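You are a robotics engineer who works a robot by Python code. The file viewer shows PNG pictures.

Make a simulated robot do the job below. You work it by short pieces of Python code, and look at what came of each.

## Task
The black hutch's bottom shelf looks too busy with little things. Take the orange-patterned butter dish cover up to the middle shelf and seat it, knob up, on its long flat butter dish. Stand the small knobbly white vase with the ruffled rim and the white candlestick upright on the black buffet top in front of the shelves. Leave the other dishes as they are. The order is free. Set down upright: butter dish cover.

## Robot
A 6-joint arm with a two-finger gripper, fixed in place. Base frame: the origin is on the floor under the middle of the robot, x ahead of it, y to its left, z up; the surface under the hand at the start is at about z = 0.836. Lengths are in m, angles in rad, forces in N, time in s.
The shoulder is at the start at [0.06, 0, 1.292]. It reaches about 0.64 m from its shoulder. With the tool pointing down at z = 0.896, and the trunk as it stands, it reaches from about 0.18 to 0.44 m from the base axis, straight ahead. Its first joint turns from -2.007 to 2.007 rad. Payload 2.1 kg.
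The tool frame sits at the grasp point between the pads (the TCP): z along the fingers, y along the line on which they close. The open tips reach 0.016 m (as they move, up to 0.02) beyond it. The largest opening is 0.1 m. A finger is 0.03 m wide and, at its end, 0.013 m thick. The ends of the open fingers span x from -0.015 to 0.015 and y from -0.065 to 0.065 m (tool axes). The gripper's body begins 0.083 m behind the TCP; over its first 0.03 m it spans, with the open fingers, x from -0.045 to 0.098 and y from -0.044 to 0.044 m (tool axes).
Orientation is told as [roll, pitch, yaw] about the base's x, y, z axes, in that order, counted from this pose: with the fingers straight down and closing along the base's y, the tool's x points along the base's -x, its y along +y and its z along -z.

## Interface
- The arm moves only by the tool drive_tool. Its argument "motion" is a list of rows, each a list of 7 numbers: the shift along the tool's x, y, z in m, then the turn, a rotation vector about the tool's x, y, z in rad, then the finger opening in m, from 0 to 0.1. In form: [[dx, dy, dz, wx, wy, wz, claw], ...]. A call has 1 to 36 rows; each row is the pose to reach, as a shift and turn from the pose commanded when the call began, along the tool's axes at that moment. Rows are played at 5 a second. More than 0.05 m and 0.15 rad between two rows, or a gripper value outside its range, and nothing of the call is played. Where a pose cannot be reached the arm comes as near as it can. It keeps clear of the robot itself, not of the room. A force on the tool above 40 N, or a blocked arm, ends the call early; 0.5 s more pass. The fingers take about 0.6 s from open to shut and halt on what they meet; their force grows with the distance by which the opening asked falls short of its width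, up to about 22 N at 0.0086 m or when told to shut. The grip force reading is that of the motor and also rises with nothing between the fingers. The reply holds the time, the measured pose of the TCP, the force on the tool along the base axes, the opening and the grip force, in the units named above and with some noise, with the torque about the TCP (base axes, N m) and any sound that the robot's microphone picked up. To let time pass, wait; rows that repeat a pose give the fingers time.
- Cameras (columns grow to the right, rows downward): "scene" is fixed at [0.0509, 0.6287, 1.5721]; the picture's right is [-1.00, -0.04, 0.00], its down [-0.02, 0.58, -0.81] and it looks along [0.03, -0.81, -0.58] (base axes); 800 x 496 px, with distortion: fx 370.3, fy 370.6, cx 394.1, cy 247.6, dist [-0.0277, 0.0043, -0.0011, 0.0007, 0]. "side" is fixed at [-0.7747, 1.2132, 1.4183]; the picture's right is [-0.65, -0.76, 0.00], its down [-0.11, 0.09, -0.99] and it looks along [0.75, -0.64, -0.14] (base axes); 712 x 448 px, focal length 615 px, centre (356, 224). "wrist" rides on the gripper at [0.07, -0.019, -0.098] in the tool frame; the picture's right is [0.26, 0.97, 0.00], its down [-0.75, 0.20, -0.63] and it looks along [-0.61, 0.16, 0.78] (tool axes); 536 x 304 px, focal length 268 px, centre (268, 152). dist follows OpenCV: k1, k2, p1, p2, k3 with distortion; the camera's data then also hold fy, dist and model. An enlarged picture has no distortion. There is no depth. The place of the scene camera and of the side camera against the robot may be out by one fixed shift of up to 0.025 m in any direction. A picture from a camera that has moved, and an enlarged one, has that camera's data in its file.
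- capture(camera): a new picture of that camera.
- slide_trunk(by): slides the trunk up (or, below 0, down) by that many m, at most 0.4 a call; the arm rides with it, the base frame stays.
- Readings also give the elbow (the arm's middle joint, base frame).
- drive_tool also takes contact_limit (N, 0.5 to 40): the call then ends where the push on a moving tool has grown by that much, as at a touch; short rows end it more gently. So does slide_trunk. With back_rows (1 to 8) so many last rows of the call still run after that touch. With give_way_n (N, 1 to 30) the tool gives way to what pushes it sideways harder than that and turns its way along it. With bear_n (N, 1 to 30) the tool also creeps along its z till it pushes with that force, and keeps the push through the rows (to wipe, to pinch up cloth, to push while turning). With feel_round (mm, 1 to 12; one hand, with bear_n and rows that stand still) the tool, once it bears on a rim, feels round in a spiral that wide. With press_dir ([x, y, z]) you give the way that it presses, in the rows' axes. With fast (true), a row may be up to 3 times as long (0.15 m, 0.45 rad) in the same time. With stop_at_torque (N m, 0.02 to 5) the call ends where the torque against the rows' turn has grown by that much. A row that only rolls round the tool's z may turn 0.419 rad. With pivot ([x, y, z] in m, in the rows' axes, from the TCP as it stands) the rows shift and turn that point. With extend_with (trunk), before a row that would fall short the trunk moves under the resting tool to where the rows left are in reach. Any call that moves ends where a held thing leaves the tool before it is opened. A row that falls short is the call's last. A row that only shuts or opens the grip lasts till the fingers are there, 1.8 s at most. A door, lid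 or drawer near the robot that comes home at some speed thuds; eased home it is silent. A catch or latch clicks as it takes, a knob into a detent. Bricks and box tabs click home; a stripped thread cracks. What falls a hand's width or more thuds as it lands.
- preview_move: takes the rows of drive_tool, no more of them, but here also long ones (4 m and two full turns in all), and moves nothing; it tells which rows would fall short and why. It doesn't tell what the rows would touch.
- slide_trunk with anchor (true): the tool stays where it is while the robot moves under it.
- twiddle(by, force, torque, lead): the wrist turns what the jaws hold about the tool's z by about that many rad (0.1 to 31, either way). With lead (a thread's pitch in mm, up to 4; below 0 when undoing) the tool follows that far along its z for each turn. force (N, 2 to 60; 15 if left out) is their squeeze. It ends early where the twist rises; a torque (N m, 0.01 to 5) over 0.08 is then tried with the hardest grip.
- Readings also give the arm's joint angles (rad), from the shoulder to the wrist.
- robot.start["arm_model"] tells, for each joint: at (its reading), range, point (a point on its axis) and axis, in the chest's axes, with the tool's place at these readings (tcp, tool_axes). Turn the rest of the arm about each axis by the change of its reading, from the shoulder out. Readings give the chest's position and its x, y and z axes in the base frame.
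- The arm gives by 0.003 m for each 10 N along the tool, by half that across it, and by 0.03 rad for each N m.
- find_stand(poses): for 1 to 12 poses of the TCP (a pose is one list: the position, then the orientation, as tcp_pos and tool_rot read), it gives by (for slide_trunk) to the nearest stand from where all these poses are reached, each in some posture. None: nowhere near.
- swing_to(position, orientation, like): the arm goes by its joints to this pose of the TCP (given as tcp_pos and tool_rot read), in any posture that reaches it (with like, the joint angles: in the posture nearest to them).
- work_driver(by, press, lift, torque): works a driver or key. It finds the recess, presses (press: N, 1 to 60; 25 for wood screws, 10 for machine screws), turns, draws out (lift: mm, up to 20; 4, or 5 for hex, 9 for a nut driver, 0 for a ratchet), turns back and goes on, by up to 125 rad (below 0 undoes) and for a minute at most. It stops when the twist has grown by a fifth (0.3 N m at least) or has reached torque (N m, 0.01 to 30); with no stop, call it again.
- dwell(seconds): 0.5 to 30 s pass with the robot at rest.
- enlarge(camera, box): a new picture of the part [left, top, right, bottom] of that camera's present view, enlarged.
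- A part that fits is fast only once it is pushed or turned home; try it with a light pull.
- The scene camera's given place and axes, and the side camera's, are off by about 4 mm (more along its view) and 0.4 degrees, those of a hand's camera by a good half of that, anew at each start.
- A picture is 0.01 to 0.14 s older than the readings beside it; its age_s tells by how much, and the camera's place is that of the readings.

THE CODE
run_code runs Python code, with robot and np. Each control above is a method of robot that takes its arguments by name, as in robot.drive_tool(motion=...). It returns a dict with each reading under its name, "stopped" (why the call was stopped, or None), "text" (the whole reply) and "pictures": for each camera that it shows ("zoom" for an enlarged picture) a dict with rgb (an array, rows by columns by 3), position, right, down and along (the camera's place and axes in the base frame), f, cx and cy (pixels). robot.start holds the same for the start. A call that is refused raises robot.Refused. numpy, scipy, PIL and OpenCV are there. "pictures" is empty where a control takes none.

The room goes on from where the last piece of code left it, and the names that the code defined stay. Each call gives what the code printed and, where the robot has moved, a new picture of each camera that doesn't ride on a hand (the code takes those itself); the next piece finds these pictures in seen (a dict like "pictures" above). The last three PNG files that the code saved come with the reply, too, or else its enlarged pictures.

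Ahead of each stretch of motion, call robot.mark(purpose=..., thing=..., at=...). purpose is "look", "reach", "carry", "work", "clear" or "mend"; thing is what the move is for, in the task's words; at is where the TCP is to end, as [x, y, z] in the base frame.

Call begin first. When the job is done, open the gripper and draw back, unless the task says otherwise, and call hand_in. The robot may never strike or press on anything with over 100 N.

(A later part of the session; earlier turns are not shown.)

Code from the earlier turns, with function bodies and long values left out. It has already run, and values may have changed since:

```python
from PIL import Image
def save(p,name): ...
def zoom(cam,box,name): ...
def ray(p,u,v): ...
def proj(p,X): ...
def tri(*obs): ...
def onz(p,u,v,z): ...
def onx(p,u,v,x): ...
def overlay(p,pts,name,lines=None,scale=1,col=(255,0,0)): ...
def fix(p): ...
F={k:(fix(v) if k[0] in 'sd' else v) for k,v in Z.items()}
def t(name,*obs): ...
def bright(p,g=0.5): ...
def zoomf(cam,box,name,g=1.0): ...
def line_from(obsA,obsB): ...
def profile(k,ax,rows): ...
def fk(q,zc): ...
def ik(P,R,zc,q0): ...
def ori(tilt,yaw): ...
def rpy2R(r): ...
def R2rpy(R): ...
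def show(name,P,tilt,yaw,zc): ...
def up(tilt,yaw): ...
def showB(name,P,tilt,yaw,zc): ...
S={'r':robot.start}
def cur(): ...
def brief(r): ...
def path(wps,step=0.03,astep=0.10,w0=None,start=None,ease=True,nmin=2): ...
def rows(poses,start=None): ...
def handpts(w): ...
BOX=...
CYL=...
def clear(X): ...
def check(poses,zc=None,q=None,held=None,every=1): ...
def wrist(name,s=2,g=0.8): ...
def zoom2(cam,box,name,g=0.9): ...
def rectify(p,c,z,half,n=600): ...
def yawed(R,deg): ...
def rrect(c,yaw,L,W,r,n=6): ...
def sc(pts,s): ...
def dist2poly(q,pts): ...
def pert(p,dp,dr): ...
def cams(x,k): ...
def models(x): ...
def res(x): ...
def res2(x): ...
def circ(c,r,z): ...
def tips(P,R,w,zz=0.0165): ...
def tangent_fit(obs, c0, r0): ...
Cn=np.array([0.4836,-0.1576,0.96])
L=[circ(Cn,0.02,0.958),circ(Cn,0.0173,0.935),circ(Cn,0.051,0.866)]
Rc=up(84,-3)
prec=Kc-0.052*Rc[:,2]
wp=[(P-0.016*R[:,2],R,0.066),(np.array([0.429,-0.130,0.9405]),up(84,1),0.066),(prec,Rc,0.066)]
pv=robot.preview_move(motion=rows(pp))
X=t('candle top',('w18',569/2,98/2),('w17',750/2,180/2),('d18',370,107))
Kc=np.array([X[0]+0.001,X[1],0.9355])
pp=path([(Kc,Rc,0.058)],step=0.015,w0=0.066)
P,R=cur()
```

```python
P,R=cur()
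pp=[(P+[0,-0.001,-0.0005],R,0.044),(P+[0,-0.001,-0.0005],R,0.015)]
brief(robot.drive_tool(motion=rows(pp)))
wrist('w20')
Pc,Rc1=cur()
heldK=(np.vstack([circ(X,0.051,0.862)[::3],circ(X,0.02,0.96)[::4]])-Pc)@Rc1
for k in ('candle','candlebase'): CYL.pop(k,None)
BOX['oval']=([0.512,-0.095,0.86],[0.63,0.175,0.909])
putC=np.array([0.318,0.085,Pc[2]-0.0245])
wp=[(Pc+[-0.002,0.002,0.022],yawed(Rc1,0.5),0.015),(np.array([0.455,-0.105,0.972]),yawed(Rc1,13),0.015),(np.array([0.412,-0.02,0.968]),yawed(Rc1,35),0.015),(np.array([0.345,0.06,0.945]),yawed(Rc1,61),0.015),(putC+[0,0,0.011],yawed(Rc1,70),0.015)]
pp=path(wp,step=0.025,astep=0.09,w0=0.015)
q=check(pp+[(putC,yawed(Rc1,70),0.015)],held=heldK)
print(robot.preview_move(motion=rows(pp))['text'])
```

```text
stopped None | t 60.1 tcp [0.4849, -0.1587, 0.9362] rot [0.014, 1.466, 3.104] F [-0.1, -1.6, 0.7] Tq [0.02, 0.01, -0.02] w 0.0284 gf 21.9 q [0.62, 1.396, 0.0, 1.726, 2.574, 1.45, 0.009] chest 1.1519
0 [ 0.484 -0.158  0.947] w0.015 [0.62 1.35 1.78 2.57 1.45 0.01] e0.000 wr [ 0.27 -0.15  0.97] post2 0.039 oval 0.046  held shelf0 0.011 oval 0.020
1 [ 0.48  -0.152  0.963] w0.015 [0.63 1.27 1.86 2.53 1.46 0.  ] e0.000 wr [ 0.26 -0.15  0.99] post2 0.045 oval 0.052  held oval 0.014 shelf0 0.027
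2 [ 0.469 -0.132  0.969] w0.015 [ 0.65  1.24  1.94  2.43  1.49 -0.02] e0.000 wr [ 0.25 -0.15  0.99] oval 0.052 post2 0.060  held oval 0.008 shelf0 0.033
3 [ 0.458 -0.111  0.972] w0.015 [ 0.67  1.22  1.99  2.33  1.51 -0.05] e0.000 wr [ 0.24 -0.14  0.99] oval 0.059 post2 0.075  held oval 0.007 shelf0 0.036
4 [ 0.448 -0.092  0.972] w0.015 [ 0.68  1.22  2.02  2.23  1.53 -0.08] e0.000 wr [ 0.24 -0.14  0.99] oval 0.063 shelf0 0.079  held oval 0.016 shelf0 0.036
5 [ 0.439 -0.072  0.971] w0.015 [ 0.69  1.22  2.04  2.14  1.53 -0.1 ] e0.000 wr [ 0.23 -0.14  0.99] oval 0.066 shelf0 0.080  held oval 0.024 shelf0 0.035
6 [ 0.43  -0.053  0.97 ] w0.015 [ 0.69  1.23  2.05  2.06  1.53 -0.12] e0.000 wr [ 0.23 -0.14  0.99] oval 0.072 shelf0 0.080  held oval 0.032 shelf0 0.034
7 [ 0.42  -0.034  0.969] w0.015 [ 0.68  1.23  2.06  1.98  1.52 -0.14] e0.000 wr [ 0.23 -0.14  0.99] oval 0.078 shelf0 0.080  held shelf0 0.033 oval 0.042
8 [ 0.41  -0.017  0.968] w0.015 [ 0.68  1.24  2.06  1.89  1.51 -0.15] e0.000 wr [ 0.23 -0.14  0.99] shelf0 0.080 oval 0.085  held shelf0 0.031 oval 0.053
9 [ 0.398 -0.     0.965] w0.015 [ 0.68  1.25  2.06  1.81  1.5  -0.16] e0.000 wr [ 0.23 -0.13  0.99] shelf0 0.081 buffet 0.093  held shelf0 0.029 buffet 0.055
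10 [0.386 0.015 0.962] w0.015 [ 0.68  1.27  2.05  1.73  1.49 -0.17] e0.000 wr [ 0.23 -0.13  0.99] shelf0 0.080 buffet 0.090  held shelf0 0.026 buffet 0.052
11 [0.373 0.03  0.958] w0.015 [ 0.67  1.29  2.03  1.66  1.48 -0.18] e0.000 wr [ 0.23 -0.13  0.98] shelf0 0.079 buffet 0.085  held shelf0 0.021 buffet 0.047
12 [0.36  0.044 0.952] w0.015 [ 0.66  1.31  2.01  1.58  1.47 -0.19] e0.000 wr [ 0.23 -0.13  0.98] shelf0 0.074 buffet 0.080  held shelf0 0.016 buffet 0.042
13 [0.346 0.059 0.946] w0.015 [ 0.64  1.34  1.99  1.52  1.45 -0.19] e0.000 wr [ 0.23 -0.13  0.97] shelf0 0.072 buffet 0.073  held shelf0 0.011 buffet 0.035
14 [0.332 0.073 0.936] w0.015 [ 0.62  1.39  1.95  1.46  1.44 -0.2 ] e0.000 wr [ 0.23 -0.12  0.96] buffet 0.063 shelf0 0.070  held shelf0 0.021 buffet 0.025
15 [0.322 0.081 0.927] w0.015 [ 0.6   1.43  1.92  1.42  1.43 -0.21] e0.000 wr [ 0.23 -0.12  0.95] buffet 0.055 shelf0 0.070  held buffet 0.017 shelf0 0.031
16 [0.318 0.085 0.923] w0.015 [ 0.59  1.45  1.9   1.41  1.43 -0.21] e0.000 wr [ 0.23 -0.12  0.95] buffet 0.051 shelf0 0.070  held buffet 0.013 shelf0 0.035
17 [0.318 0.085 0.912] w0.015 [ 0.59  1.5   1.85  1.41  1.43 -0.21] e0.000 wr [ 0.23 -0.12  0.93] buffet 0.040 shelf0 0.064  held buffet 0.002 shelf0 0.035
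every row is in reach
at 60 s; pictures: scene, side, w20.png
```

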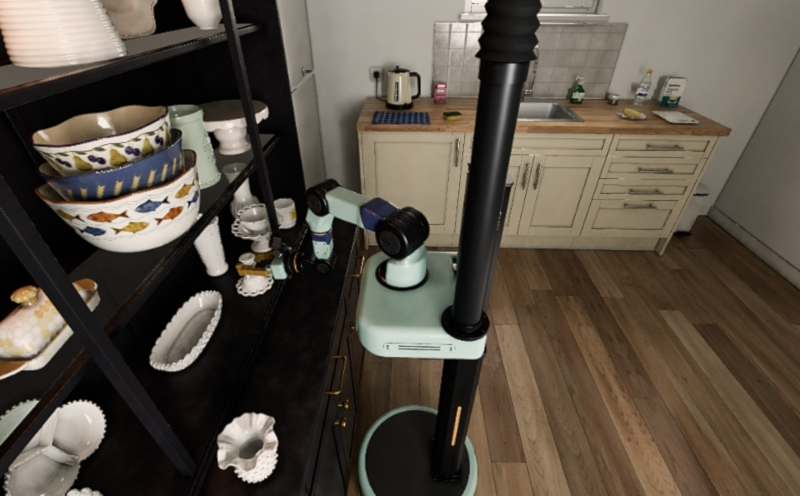

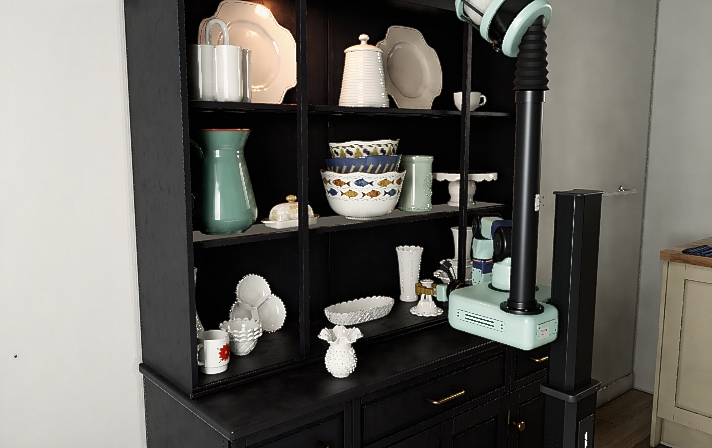

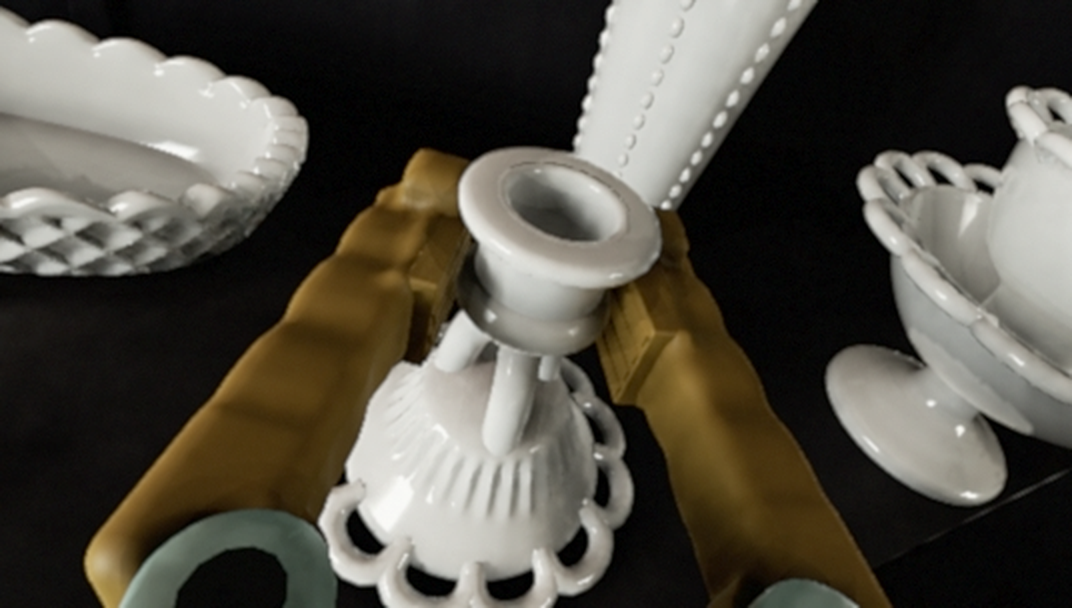

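```python
robot.mark(purpose='carry',thing='white candlestick',at=[float(a) for a in putC])
wp=[(Pc+[-0.003,0.001,0.024],Rc1,0.015),(np.array([0.452,-0.125,0.985]),yawed(Rc1,10),0.015),(np.array([0.412,-0.025,0.985]),yawed(Rc1,35),0.015),(np.array([0.337,0.066,0.958]),yawed(Rc1,63),0.015),(putC+[0,0,0.012],yawed(Rc1,70),0.015)]
pp=path(wp,step=0.023,astep=0.085,w0=0.015)
q=check(pp,held=heldK)
pv=robot.preview_move(motion=rows(pp));print(pv['text'])
if 'every row is in reach' in pv['text']:
    brief(robot.drive_tool(motion=rows(pp)))
    wrist('w21');u,v=proj(F['side'],S['r']['tcp_pos'])[0];zoom2('side',[int(u-55),int(v-30),int(u+55),int(v+50)],'d21')
```

```text
0 [ 0.484 -0.159  0.946] w0.015 [0.62 1.35 1.77 2.57 1.45 0.01] e0.000 wr [ 0.27 -0.15  0.97] post2 0.039 oval 0.046  held shelf0 0.010 oval 0.021
1 [ 0.481 -0.157  0.963] w0.015 [0.62 1.27 1.86 2.57 1.46 0.  ] e0.000 wr [ 0.26 -0.15  0.99] post2 0.042 oval 0.055  held oval 0.020 shelf0 0.027
2 [ 0.469 -0.146  0.977] w0.015 [ 0.66  1.21  1.95  2.47  1.48 -0.01] e0.000 wr [ 0.25 -0.15  1.  ] post2 0.052 oval 0.063  held oval 0.019 shelf0 0.040
3 [ 0.456 -0.131  0.984] w0.015 [ 0.7   1.17  2.02  2.35  1.5  -0.03] e0.000 wr [ 0.24 -0.15  1.01] post2 0.063 oval 0.071  held oval 0.016 shelf0 0.048
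4 [ 0.446 -0.115  0.985] w0.015 [ 0.73  1.16  2.05  2.25  1.51 -0.06] e0.000 wr [ 0.23 -0.15  1.01] post2 0.075 oval 0.077  held oval 0.019 shelf0 0.049
5 [ 0.439 -0.096  0.985] w0.015 [ 0.73  1.16  2.07  2.16  1.51 -0.07] e0.000 wr [ 0.23 -0.15  1.01] oval 0.080 post2 0.088  held oval 0.026 shelf0 0.049
6 [ 0.432 -0.077  0.985] w0.015 [ 0.73  1.16  2.08  2.09  1.51 -0.09] e0.000 wr [ 0.23 -0.15  1.01] oval 0.081 shelf0 0.095  held oval 0.030 shelf0 0.049
7 [ 0.426 -0.058  0.985] w0.015 [ 0.72  1.16  2.09  2.02  1.51 -0.1 ] e0.000 wr [ 0.23 -0.15  1.01] oval 0.084 shelf0 0.095  held oval 0.036 shelf0 0.049
8 [ 0.419 -0.039  0.985] w0.015 [ 0.71  1.16  2.1   1.95  1.51 -0.11] e0.000 wr [ 0.23 -0.14  1.01] oval 0.088 shelf0 0.095  held oval 0.043 shelf0 0.049
9 [ 0.41  -0.022  0.985] w0.015 [ 0.7   1.16  2.1   1.88  1.5  -0.12] e0.000 wr [ 0.23 -0.14  1.01] oval 0.094 shelf0 0.096  held shelf0 0.049 oval 0.052
10 [ 0.4   -0.006  0.984] w0.015 [ 0.69  1.16  2.11  1.81  1.5  -0.13] e0.000 wr [ 0.23 -0.14  1.01] shelf0 0.096 oval 0.101  held shelf0 0.048 oval 0.064
11 [0.388 0.01  0.981] w0.015 [ 0.69  1.18  2.11  1.73  1.49 -0.14] e0.000 wr [ 0.23 -0.14  1.  ] shelf0 0.096 buffet 0.109  held shelf0 0.045 buffet 0.071
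12 [0.375 0.025 0.977] w0.015 [ 0.68  1.19  2.1   1.66  1.48 -0.16] e0.000 wr [ 0.23 -0.13  1.  ] shelf0 0.095 buffet 0.105  held shelf0 0.041 buffet 0.067
13 [0.362 0.039 0.972] w0.015 [ 0.67  1.22  2.09  1.6   1.47 -0.17] e0.000 wr [ 0.23 -0.13  1.  ] shelf0 0.094 buffet 0.100  held shelf0 0.036 buffet 0.062
14 [0.349 0.054 0.966] w0.015 [ 0.65  1.25  2.08  1.53  1.46 -0.19] e0.000 wr [ 0.23 -0.13  0.99] shelf0 0.090 buffet 0.093  held shelf0 0.030 buffet 0.055
15 [0.336 0.067 0.957] w0.015 [ 0.63  1.29  2.05  1.48  1.45 -0.2 ] e0.000 wr [ 0.23 -0.12  0.98] buffet 0.085 shelf0 0.086  held shelf0 0.027 buffet 0.047
16 [0.326 0.078 0.941] w0.015 [ 0.61  1.36  1.99  1.44  1.44 -0.21] e0.000 wr [ 0.23 -0.12  0.96] buffet 0.069 shelf0 0.078  held shelf0 0.028 buffet 0.031
17 [0.32  0.083 0.929] w0.015 [ 0.6   1.42  1.93  1.42  1.43 -0.21] e0.000 wr [ 0.23 -0.12  0.95] buffet 0.057 shelf0 0.073  held buffet 0.019 shelf0 0.033
18 [0.318 0.085 0.924] w0.015 [ 0.59  1.44  1.91  1.41  1.43 -0.21] e0.000 wr [ 0.23 -0.12  0.95] buffet 0.052 shelf0 0.071  held buffet 0.014 shelf0 0.035
every row is in reach
stopped None | t 64.4 tcp [0.3186, 0.084, 0.9234] rot [-0.017, 1.462, -1.986] F [-0.4, 0.6, -3.3] Tq [0.02, 0.0, -0.01] w 0.0284 gf 22.1 q [0.597, 1.44, 0.0, 1.902, 1.4, 1.426, -0.197] chest 1.1515
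at 64 s; pictures: scene, side, w21.png, d21.png
```

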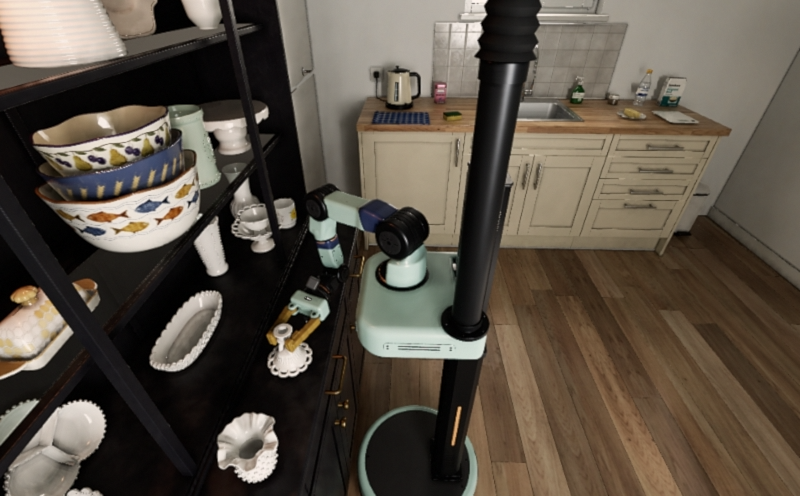

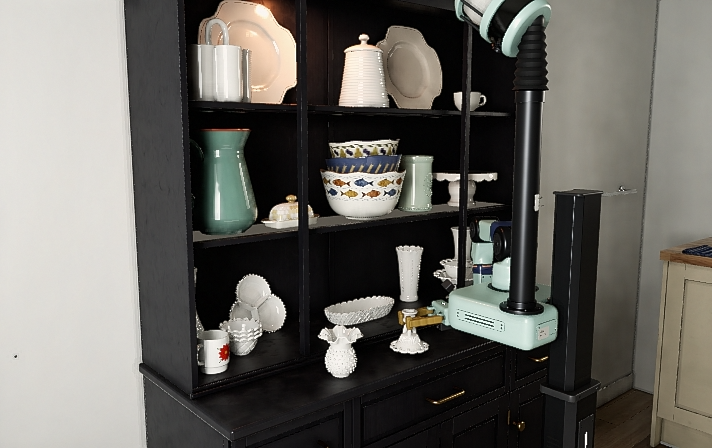

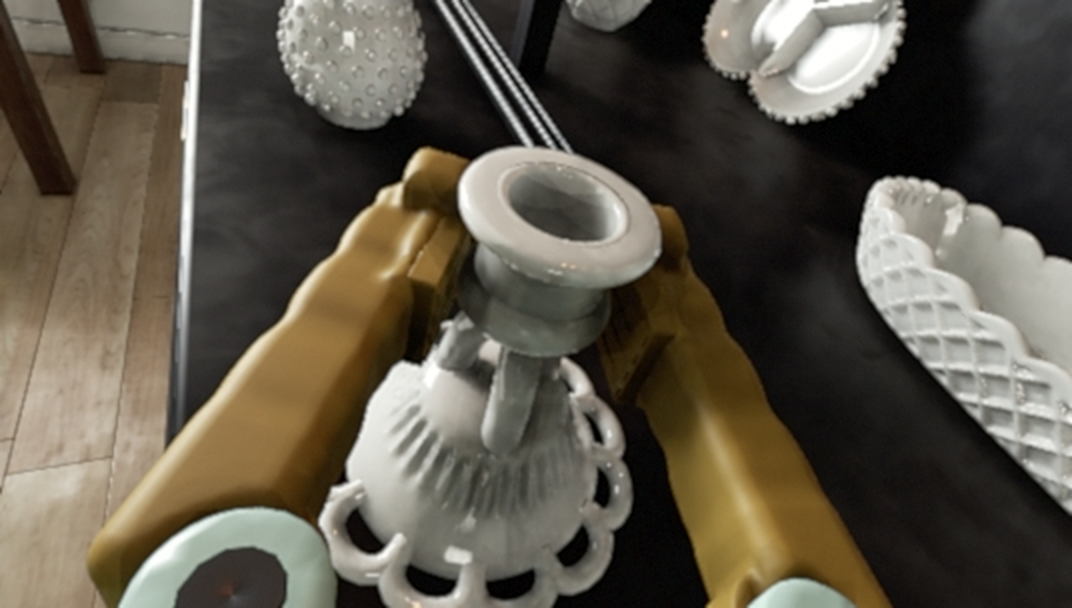

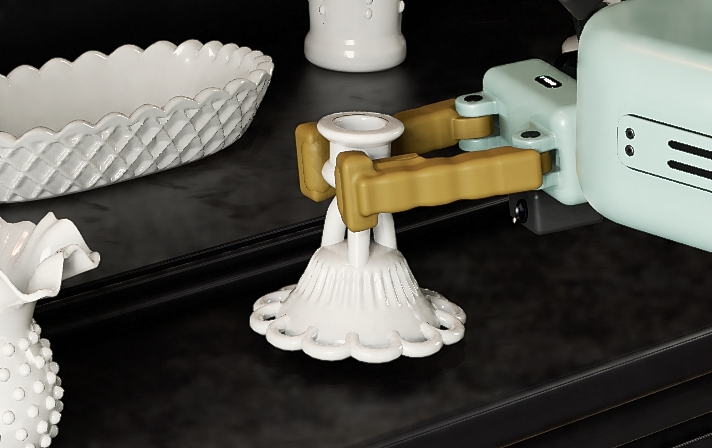

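```python
P,R=cur()
pp=[(P+[0,0,-0.0025*i],R,0.015) for i in range(1,9)]
brief(robot.drive_tool(motion=rows(pp),contact_limit=3))
P,R=cur()
CP=(P-0.001*R[:,2])[:2];CYL['candle']=(CP,.0205,.836,.936);CYL['candlebase']=(CP,.052,.836,.87)
zoom2('side',[int(u-55),int(v-30),int(u+55),int(v+50)],'d22')
d=R[:,2].copy();d[2]=0;d/=np.linalg.norm(d)
back=np.array([0.298,0.0,0.99])
p1=[(P+[0,0,-0.0008],R,0.038),(P+[0,0,-0.0008],R,0.07),(P+[0,0,-0.0008],R,0.07)]
p1+=path([(P-0.05*d+[0,0,0.006],yawed(R,2),0.07),(back,yawed(R,3),0.08)],step=0.025,w0=0.07)
q=check(p1);print(robot.preview_move(motion=rows(p1))['text'])
```

```text
stopped stopped in row 7: the force on the tool changed by as much as was asked; the commanded pose now lies on the row's line, as far along as the tool got | t 66.2 tcp [0.318, 0.0847, 0.9123] rot [-0.017, 1.462, -1.986] F [-0.4, 0.2, -2.5] Tq [0.02, 0.01, -0.02] w 0.0281 gf 22.1 q [0.593, 1.487, 0.0, 1.859, 1.403, 1.426, -0.202] chest 1.1515
0 [0.318 0.085 0.912] w0.038 [ 0.59  1.49  1.85  1.4   1.43 -0.2 ] e0.000 wr [ 0.23 -0.12  0.94] candle 0.000 candlebase 0.024 
1 [0.318 0.085 0.912] w0.070 [ 0.59  1.49  1.85  1.4   1.43 -0.2 ] e0.000 wr [ 0.23 -0.12  0.94] candle 0.015 candlebase 0.024 
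2 [0.318 0.085 0.912] w0.070 [ 0.59  1.49  1.85  1.4   1.43 -0.2 ] e0.000 wr [ 0.23 -0.12  0.94] candle 0.015 candlebase 0.024 
3 [0.314 0.076 0.913] w0.070 [ 0.64  1.49  1.84  1.35  1.42 -0.18] e0.000 wr [ 0.23 -0.13  0.94] candle 0.015 candlebase 0.025 
4 [0.306 0.06  0.914] w0.070 [ 0.71  1.48  1.82  1.26  1.41 -0.15] e0.000 wr [ 0.23 -0.14  0.94] candle 0.013 candlebase 0.027 
5 [0.299 0.04  0.918] w0.070 [ 0.79  1.46  1.78  1.15  1.42 -0.09] e0.000 wr [ 0.22 -0.16  0.94] candle 0.021 candlebase 0.031 
6 [0.298 0.023 0.93 ] w0.071 [ 0.84  1.41  1.76  1.09  1.45 -0.03] e0.000 wr [ 0.22 -0.18  0.95] candle 0.034 candlebase 0.044 
7 [0.298 0.012 0.949] w0.074 [0.87 1.33 1.79 1.05 1.47 0.02] e0.000 wr [ 0.22 -0.19  0.97] candle 0.044 candlebase 0.063 
8 [0.298 0.004 0.97 ] w0.077 [0.89 1.25 1.83 1.03 1.49 0.06] e0.000 wr [ 0.22 -0.2   0.99] candle 0.052 candlebase 0.085 
9 [0.298 0.001 0.984] w0.079 [0.89 1.19 1.86 1.02 1.51 0.08] e0.000 wr [ 0.22 -0.2   1.01] candle 0.060 candlebase 0.099 
10 [0.298 0.    0.99 ] w0.080 [0.9  1.16 1.88 1.01 1.52 0.09] e0.000 wr [ 0.22 -0.21  1.01] candle 0.065 candlebase 0.105 
every row is in reach
at 66 s; pictures: scene, side, d22.png
```

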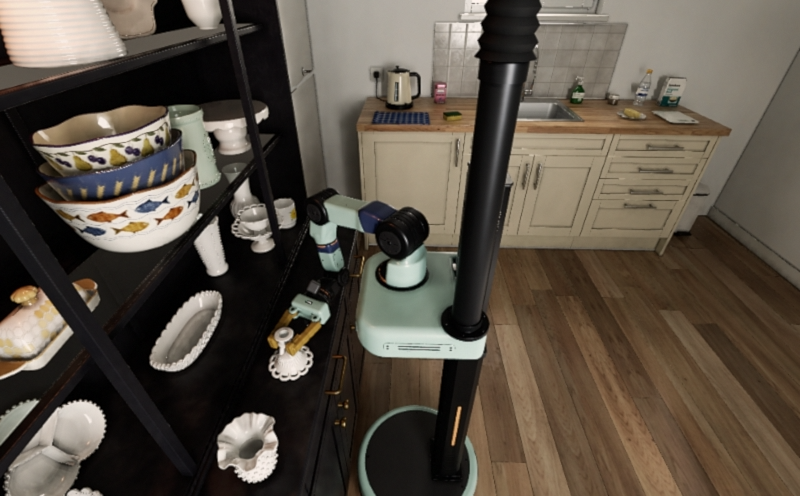

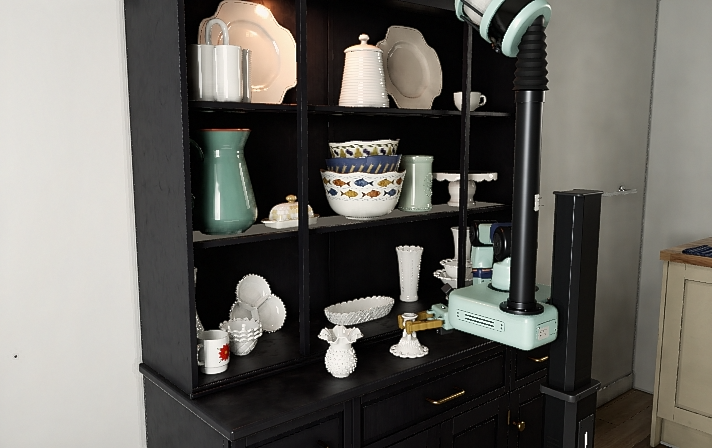

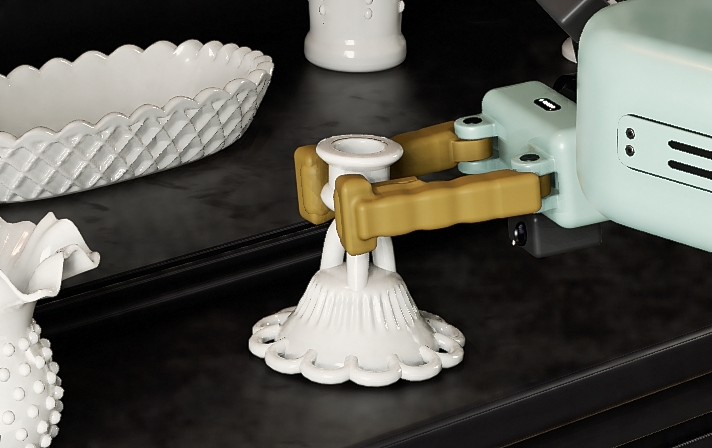

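```python
back=np.array([0.298,-0.02,1.0])
robot.mark(purpose='clear',thing='white candlestick',at=[float(a) for a in back])
p1=[(P+[0,0,-0.0008],R,0.038),(P+[0,0,-0.0008],R,0.072),(P+[0,0,-0.0008],R,0.072)]
p1+=path([(P-0.05*d+[0,0,0.005],yawed(R,2),0.072),(back,yawed(R,3),0.085)],step=0.025,w0=0.072)
brief(robot.drive_tool(motion=rows(p1)))
b=robot.capture(camera='side')['pictures']['side']['rgb'];a=F['side']['rgb']
Image.fromarray(np.hstack([a[0:420,170:540],b[0:420,170:540]])).resize((1480,840),Image.LANCZOS).save('a.png')
zoom2('side',[305,290,445,390],'dfin');zoom2('side',[250,185,330,235],'dfin2')
```

```text
stopped None | t 69.8 tcp [0.2952, -0.0192, 0.9985] rot [-0.001, 1.464, -1.923] F [0.0, -0.1, 0.4] Tq [-0.02, 0.0, 0.0] w 0.0844 gf 0.1 q [0.953, 1.14, 0.0, 1.822, 0.962, 1.569, 0.148] chest 1.1515
at 70 s; pictures: scene, side, a.png, dfin.png, dfin2.png
```

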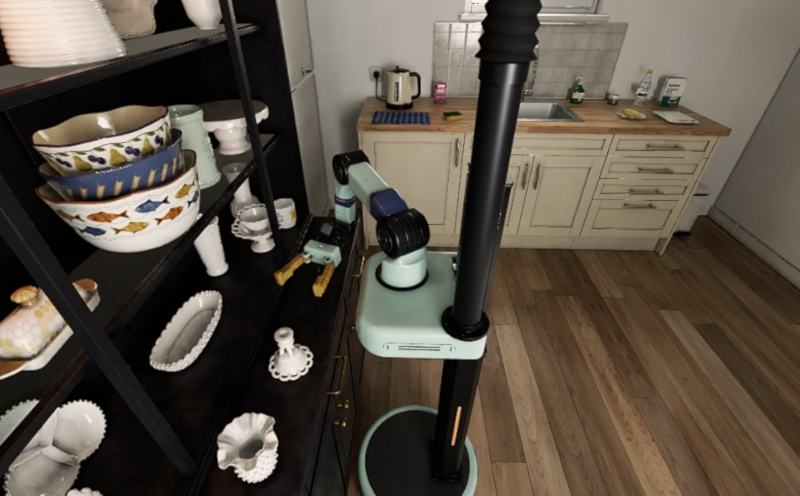

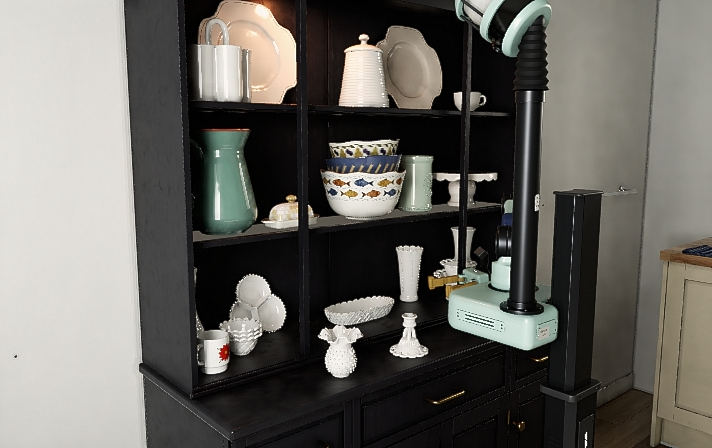

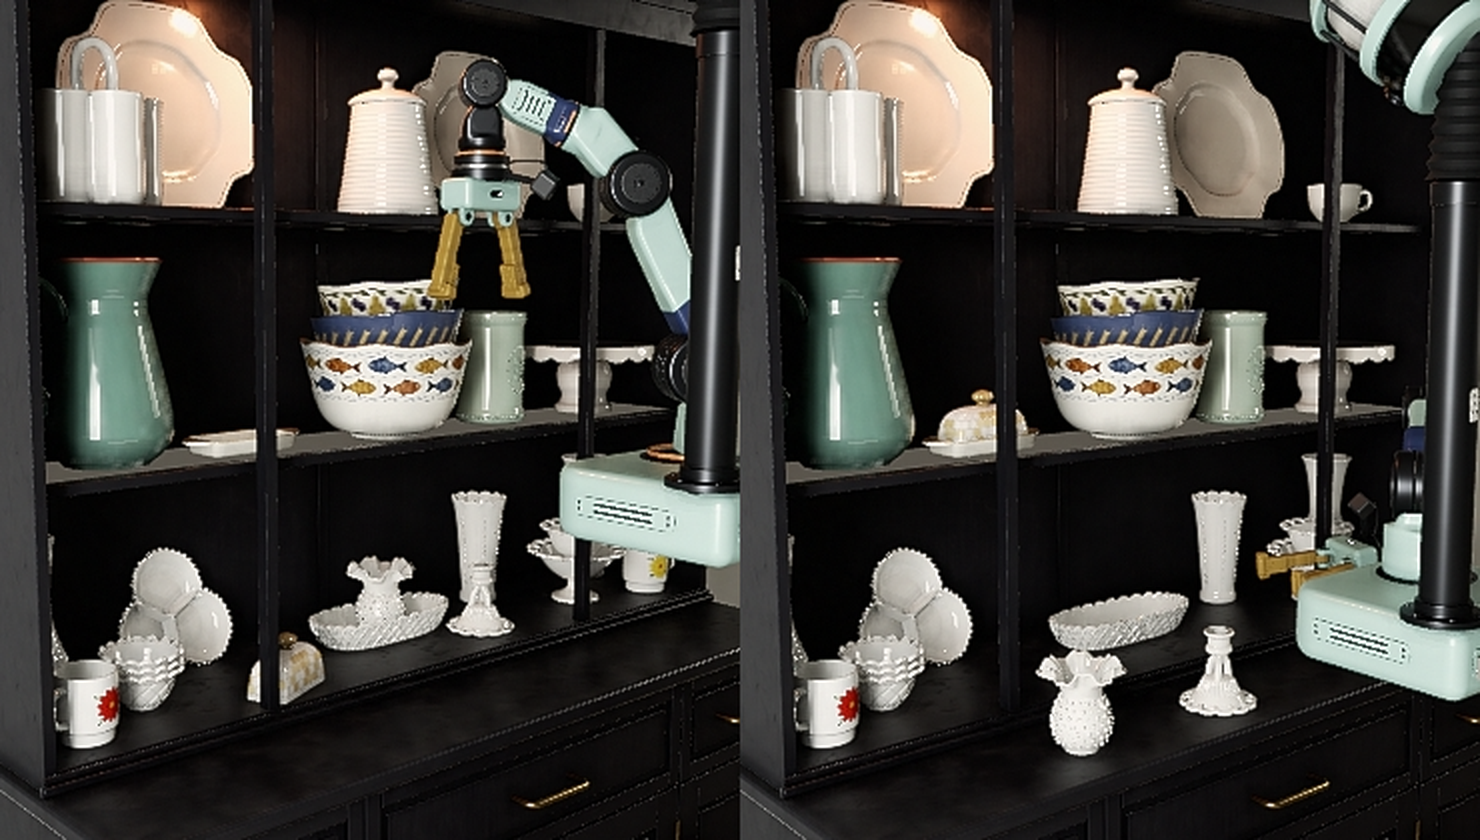

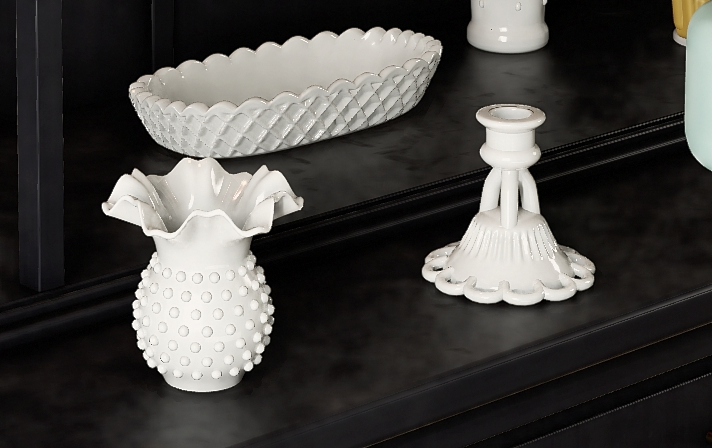

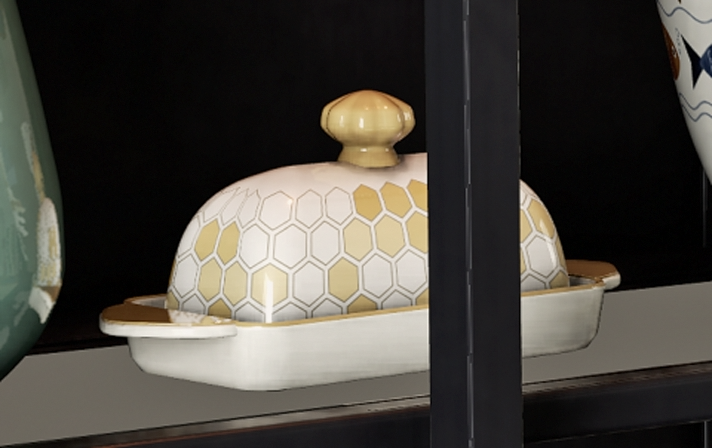

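Request:
hand_in()

```text
Handed in.
```

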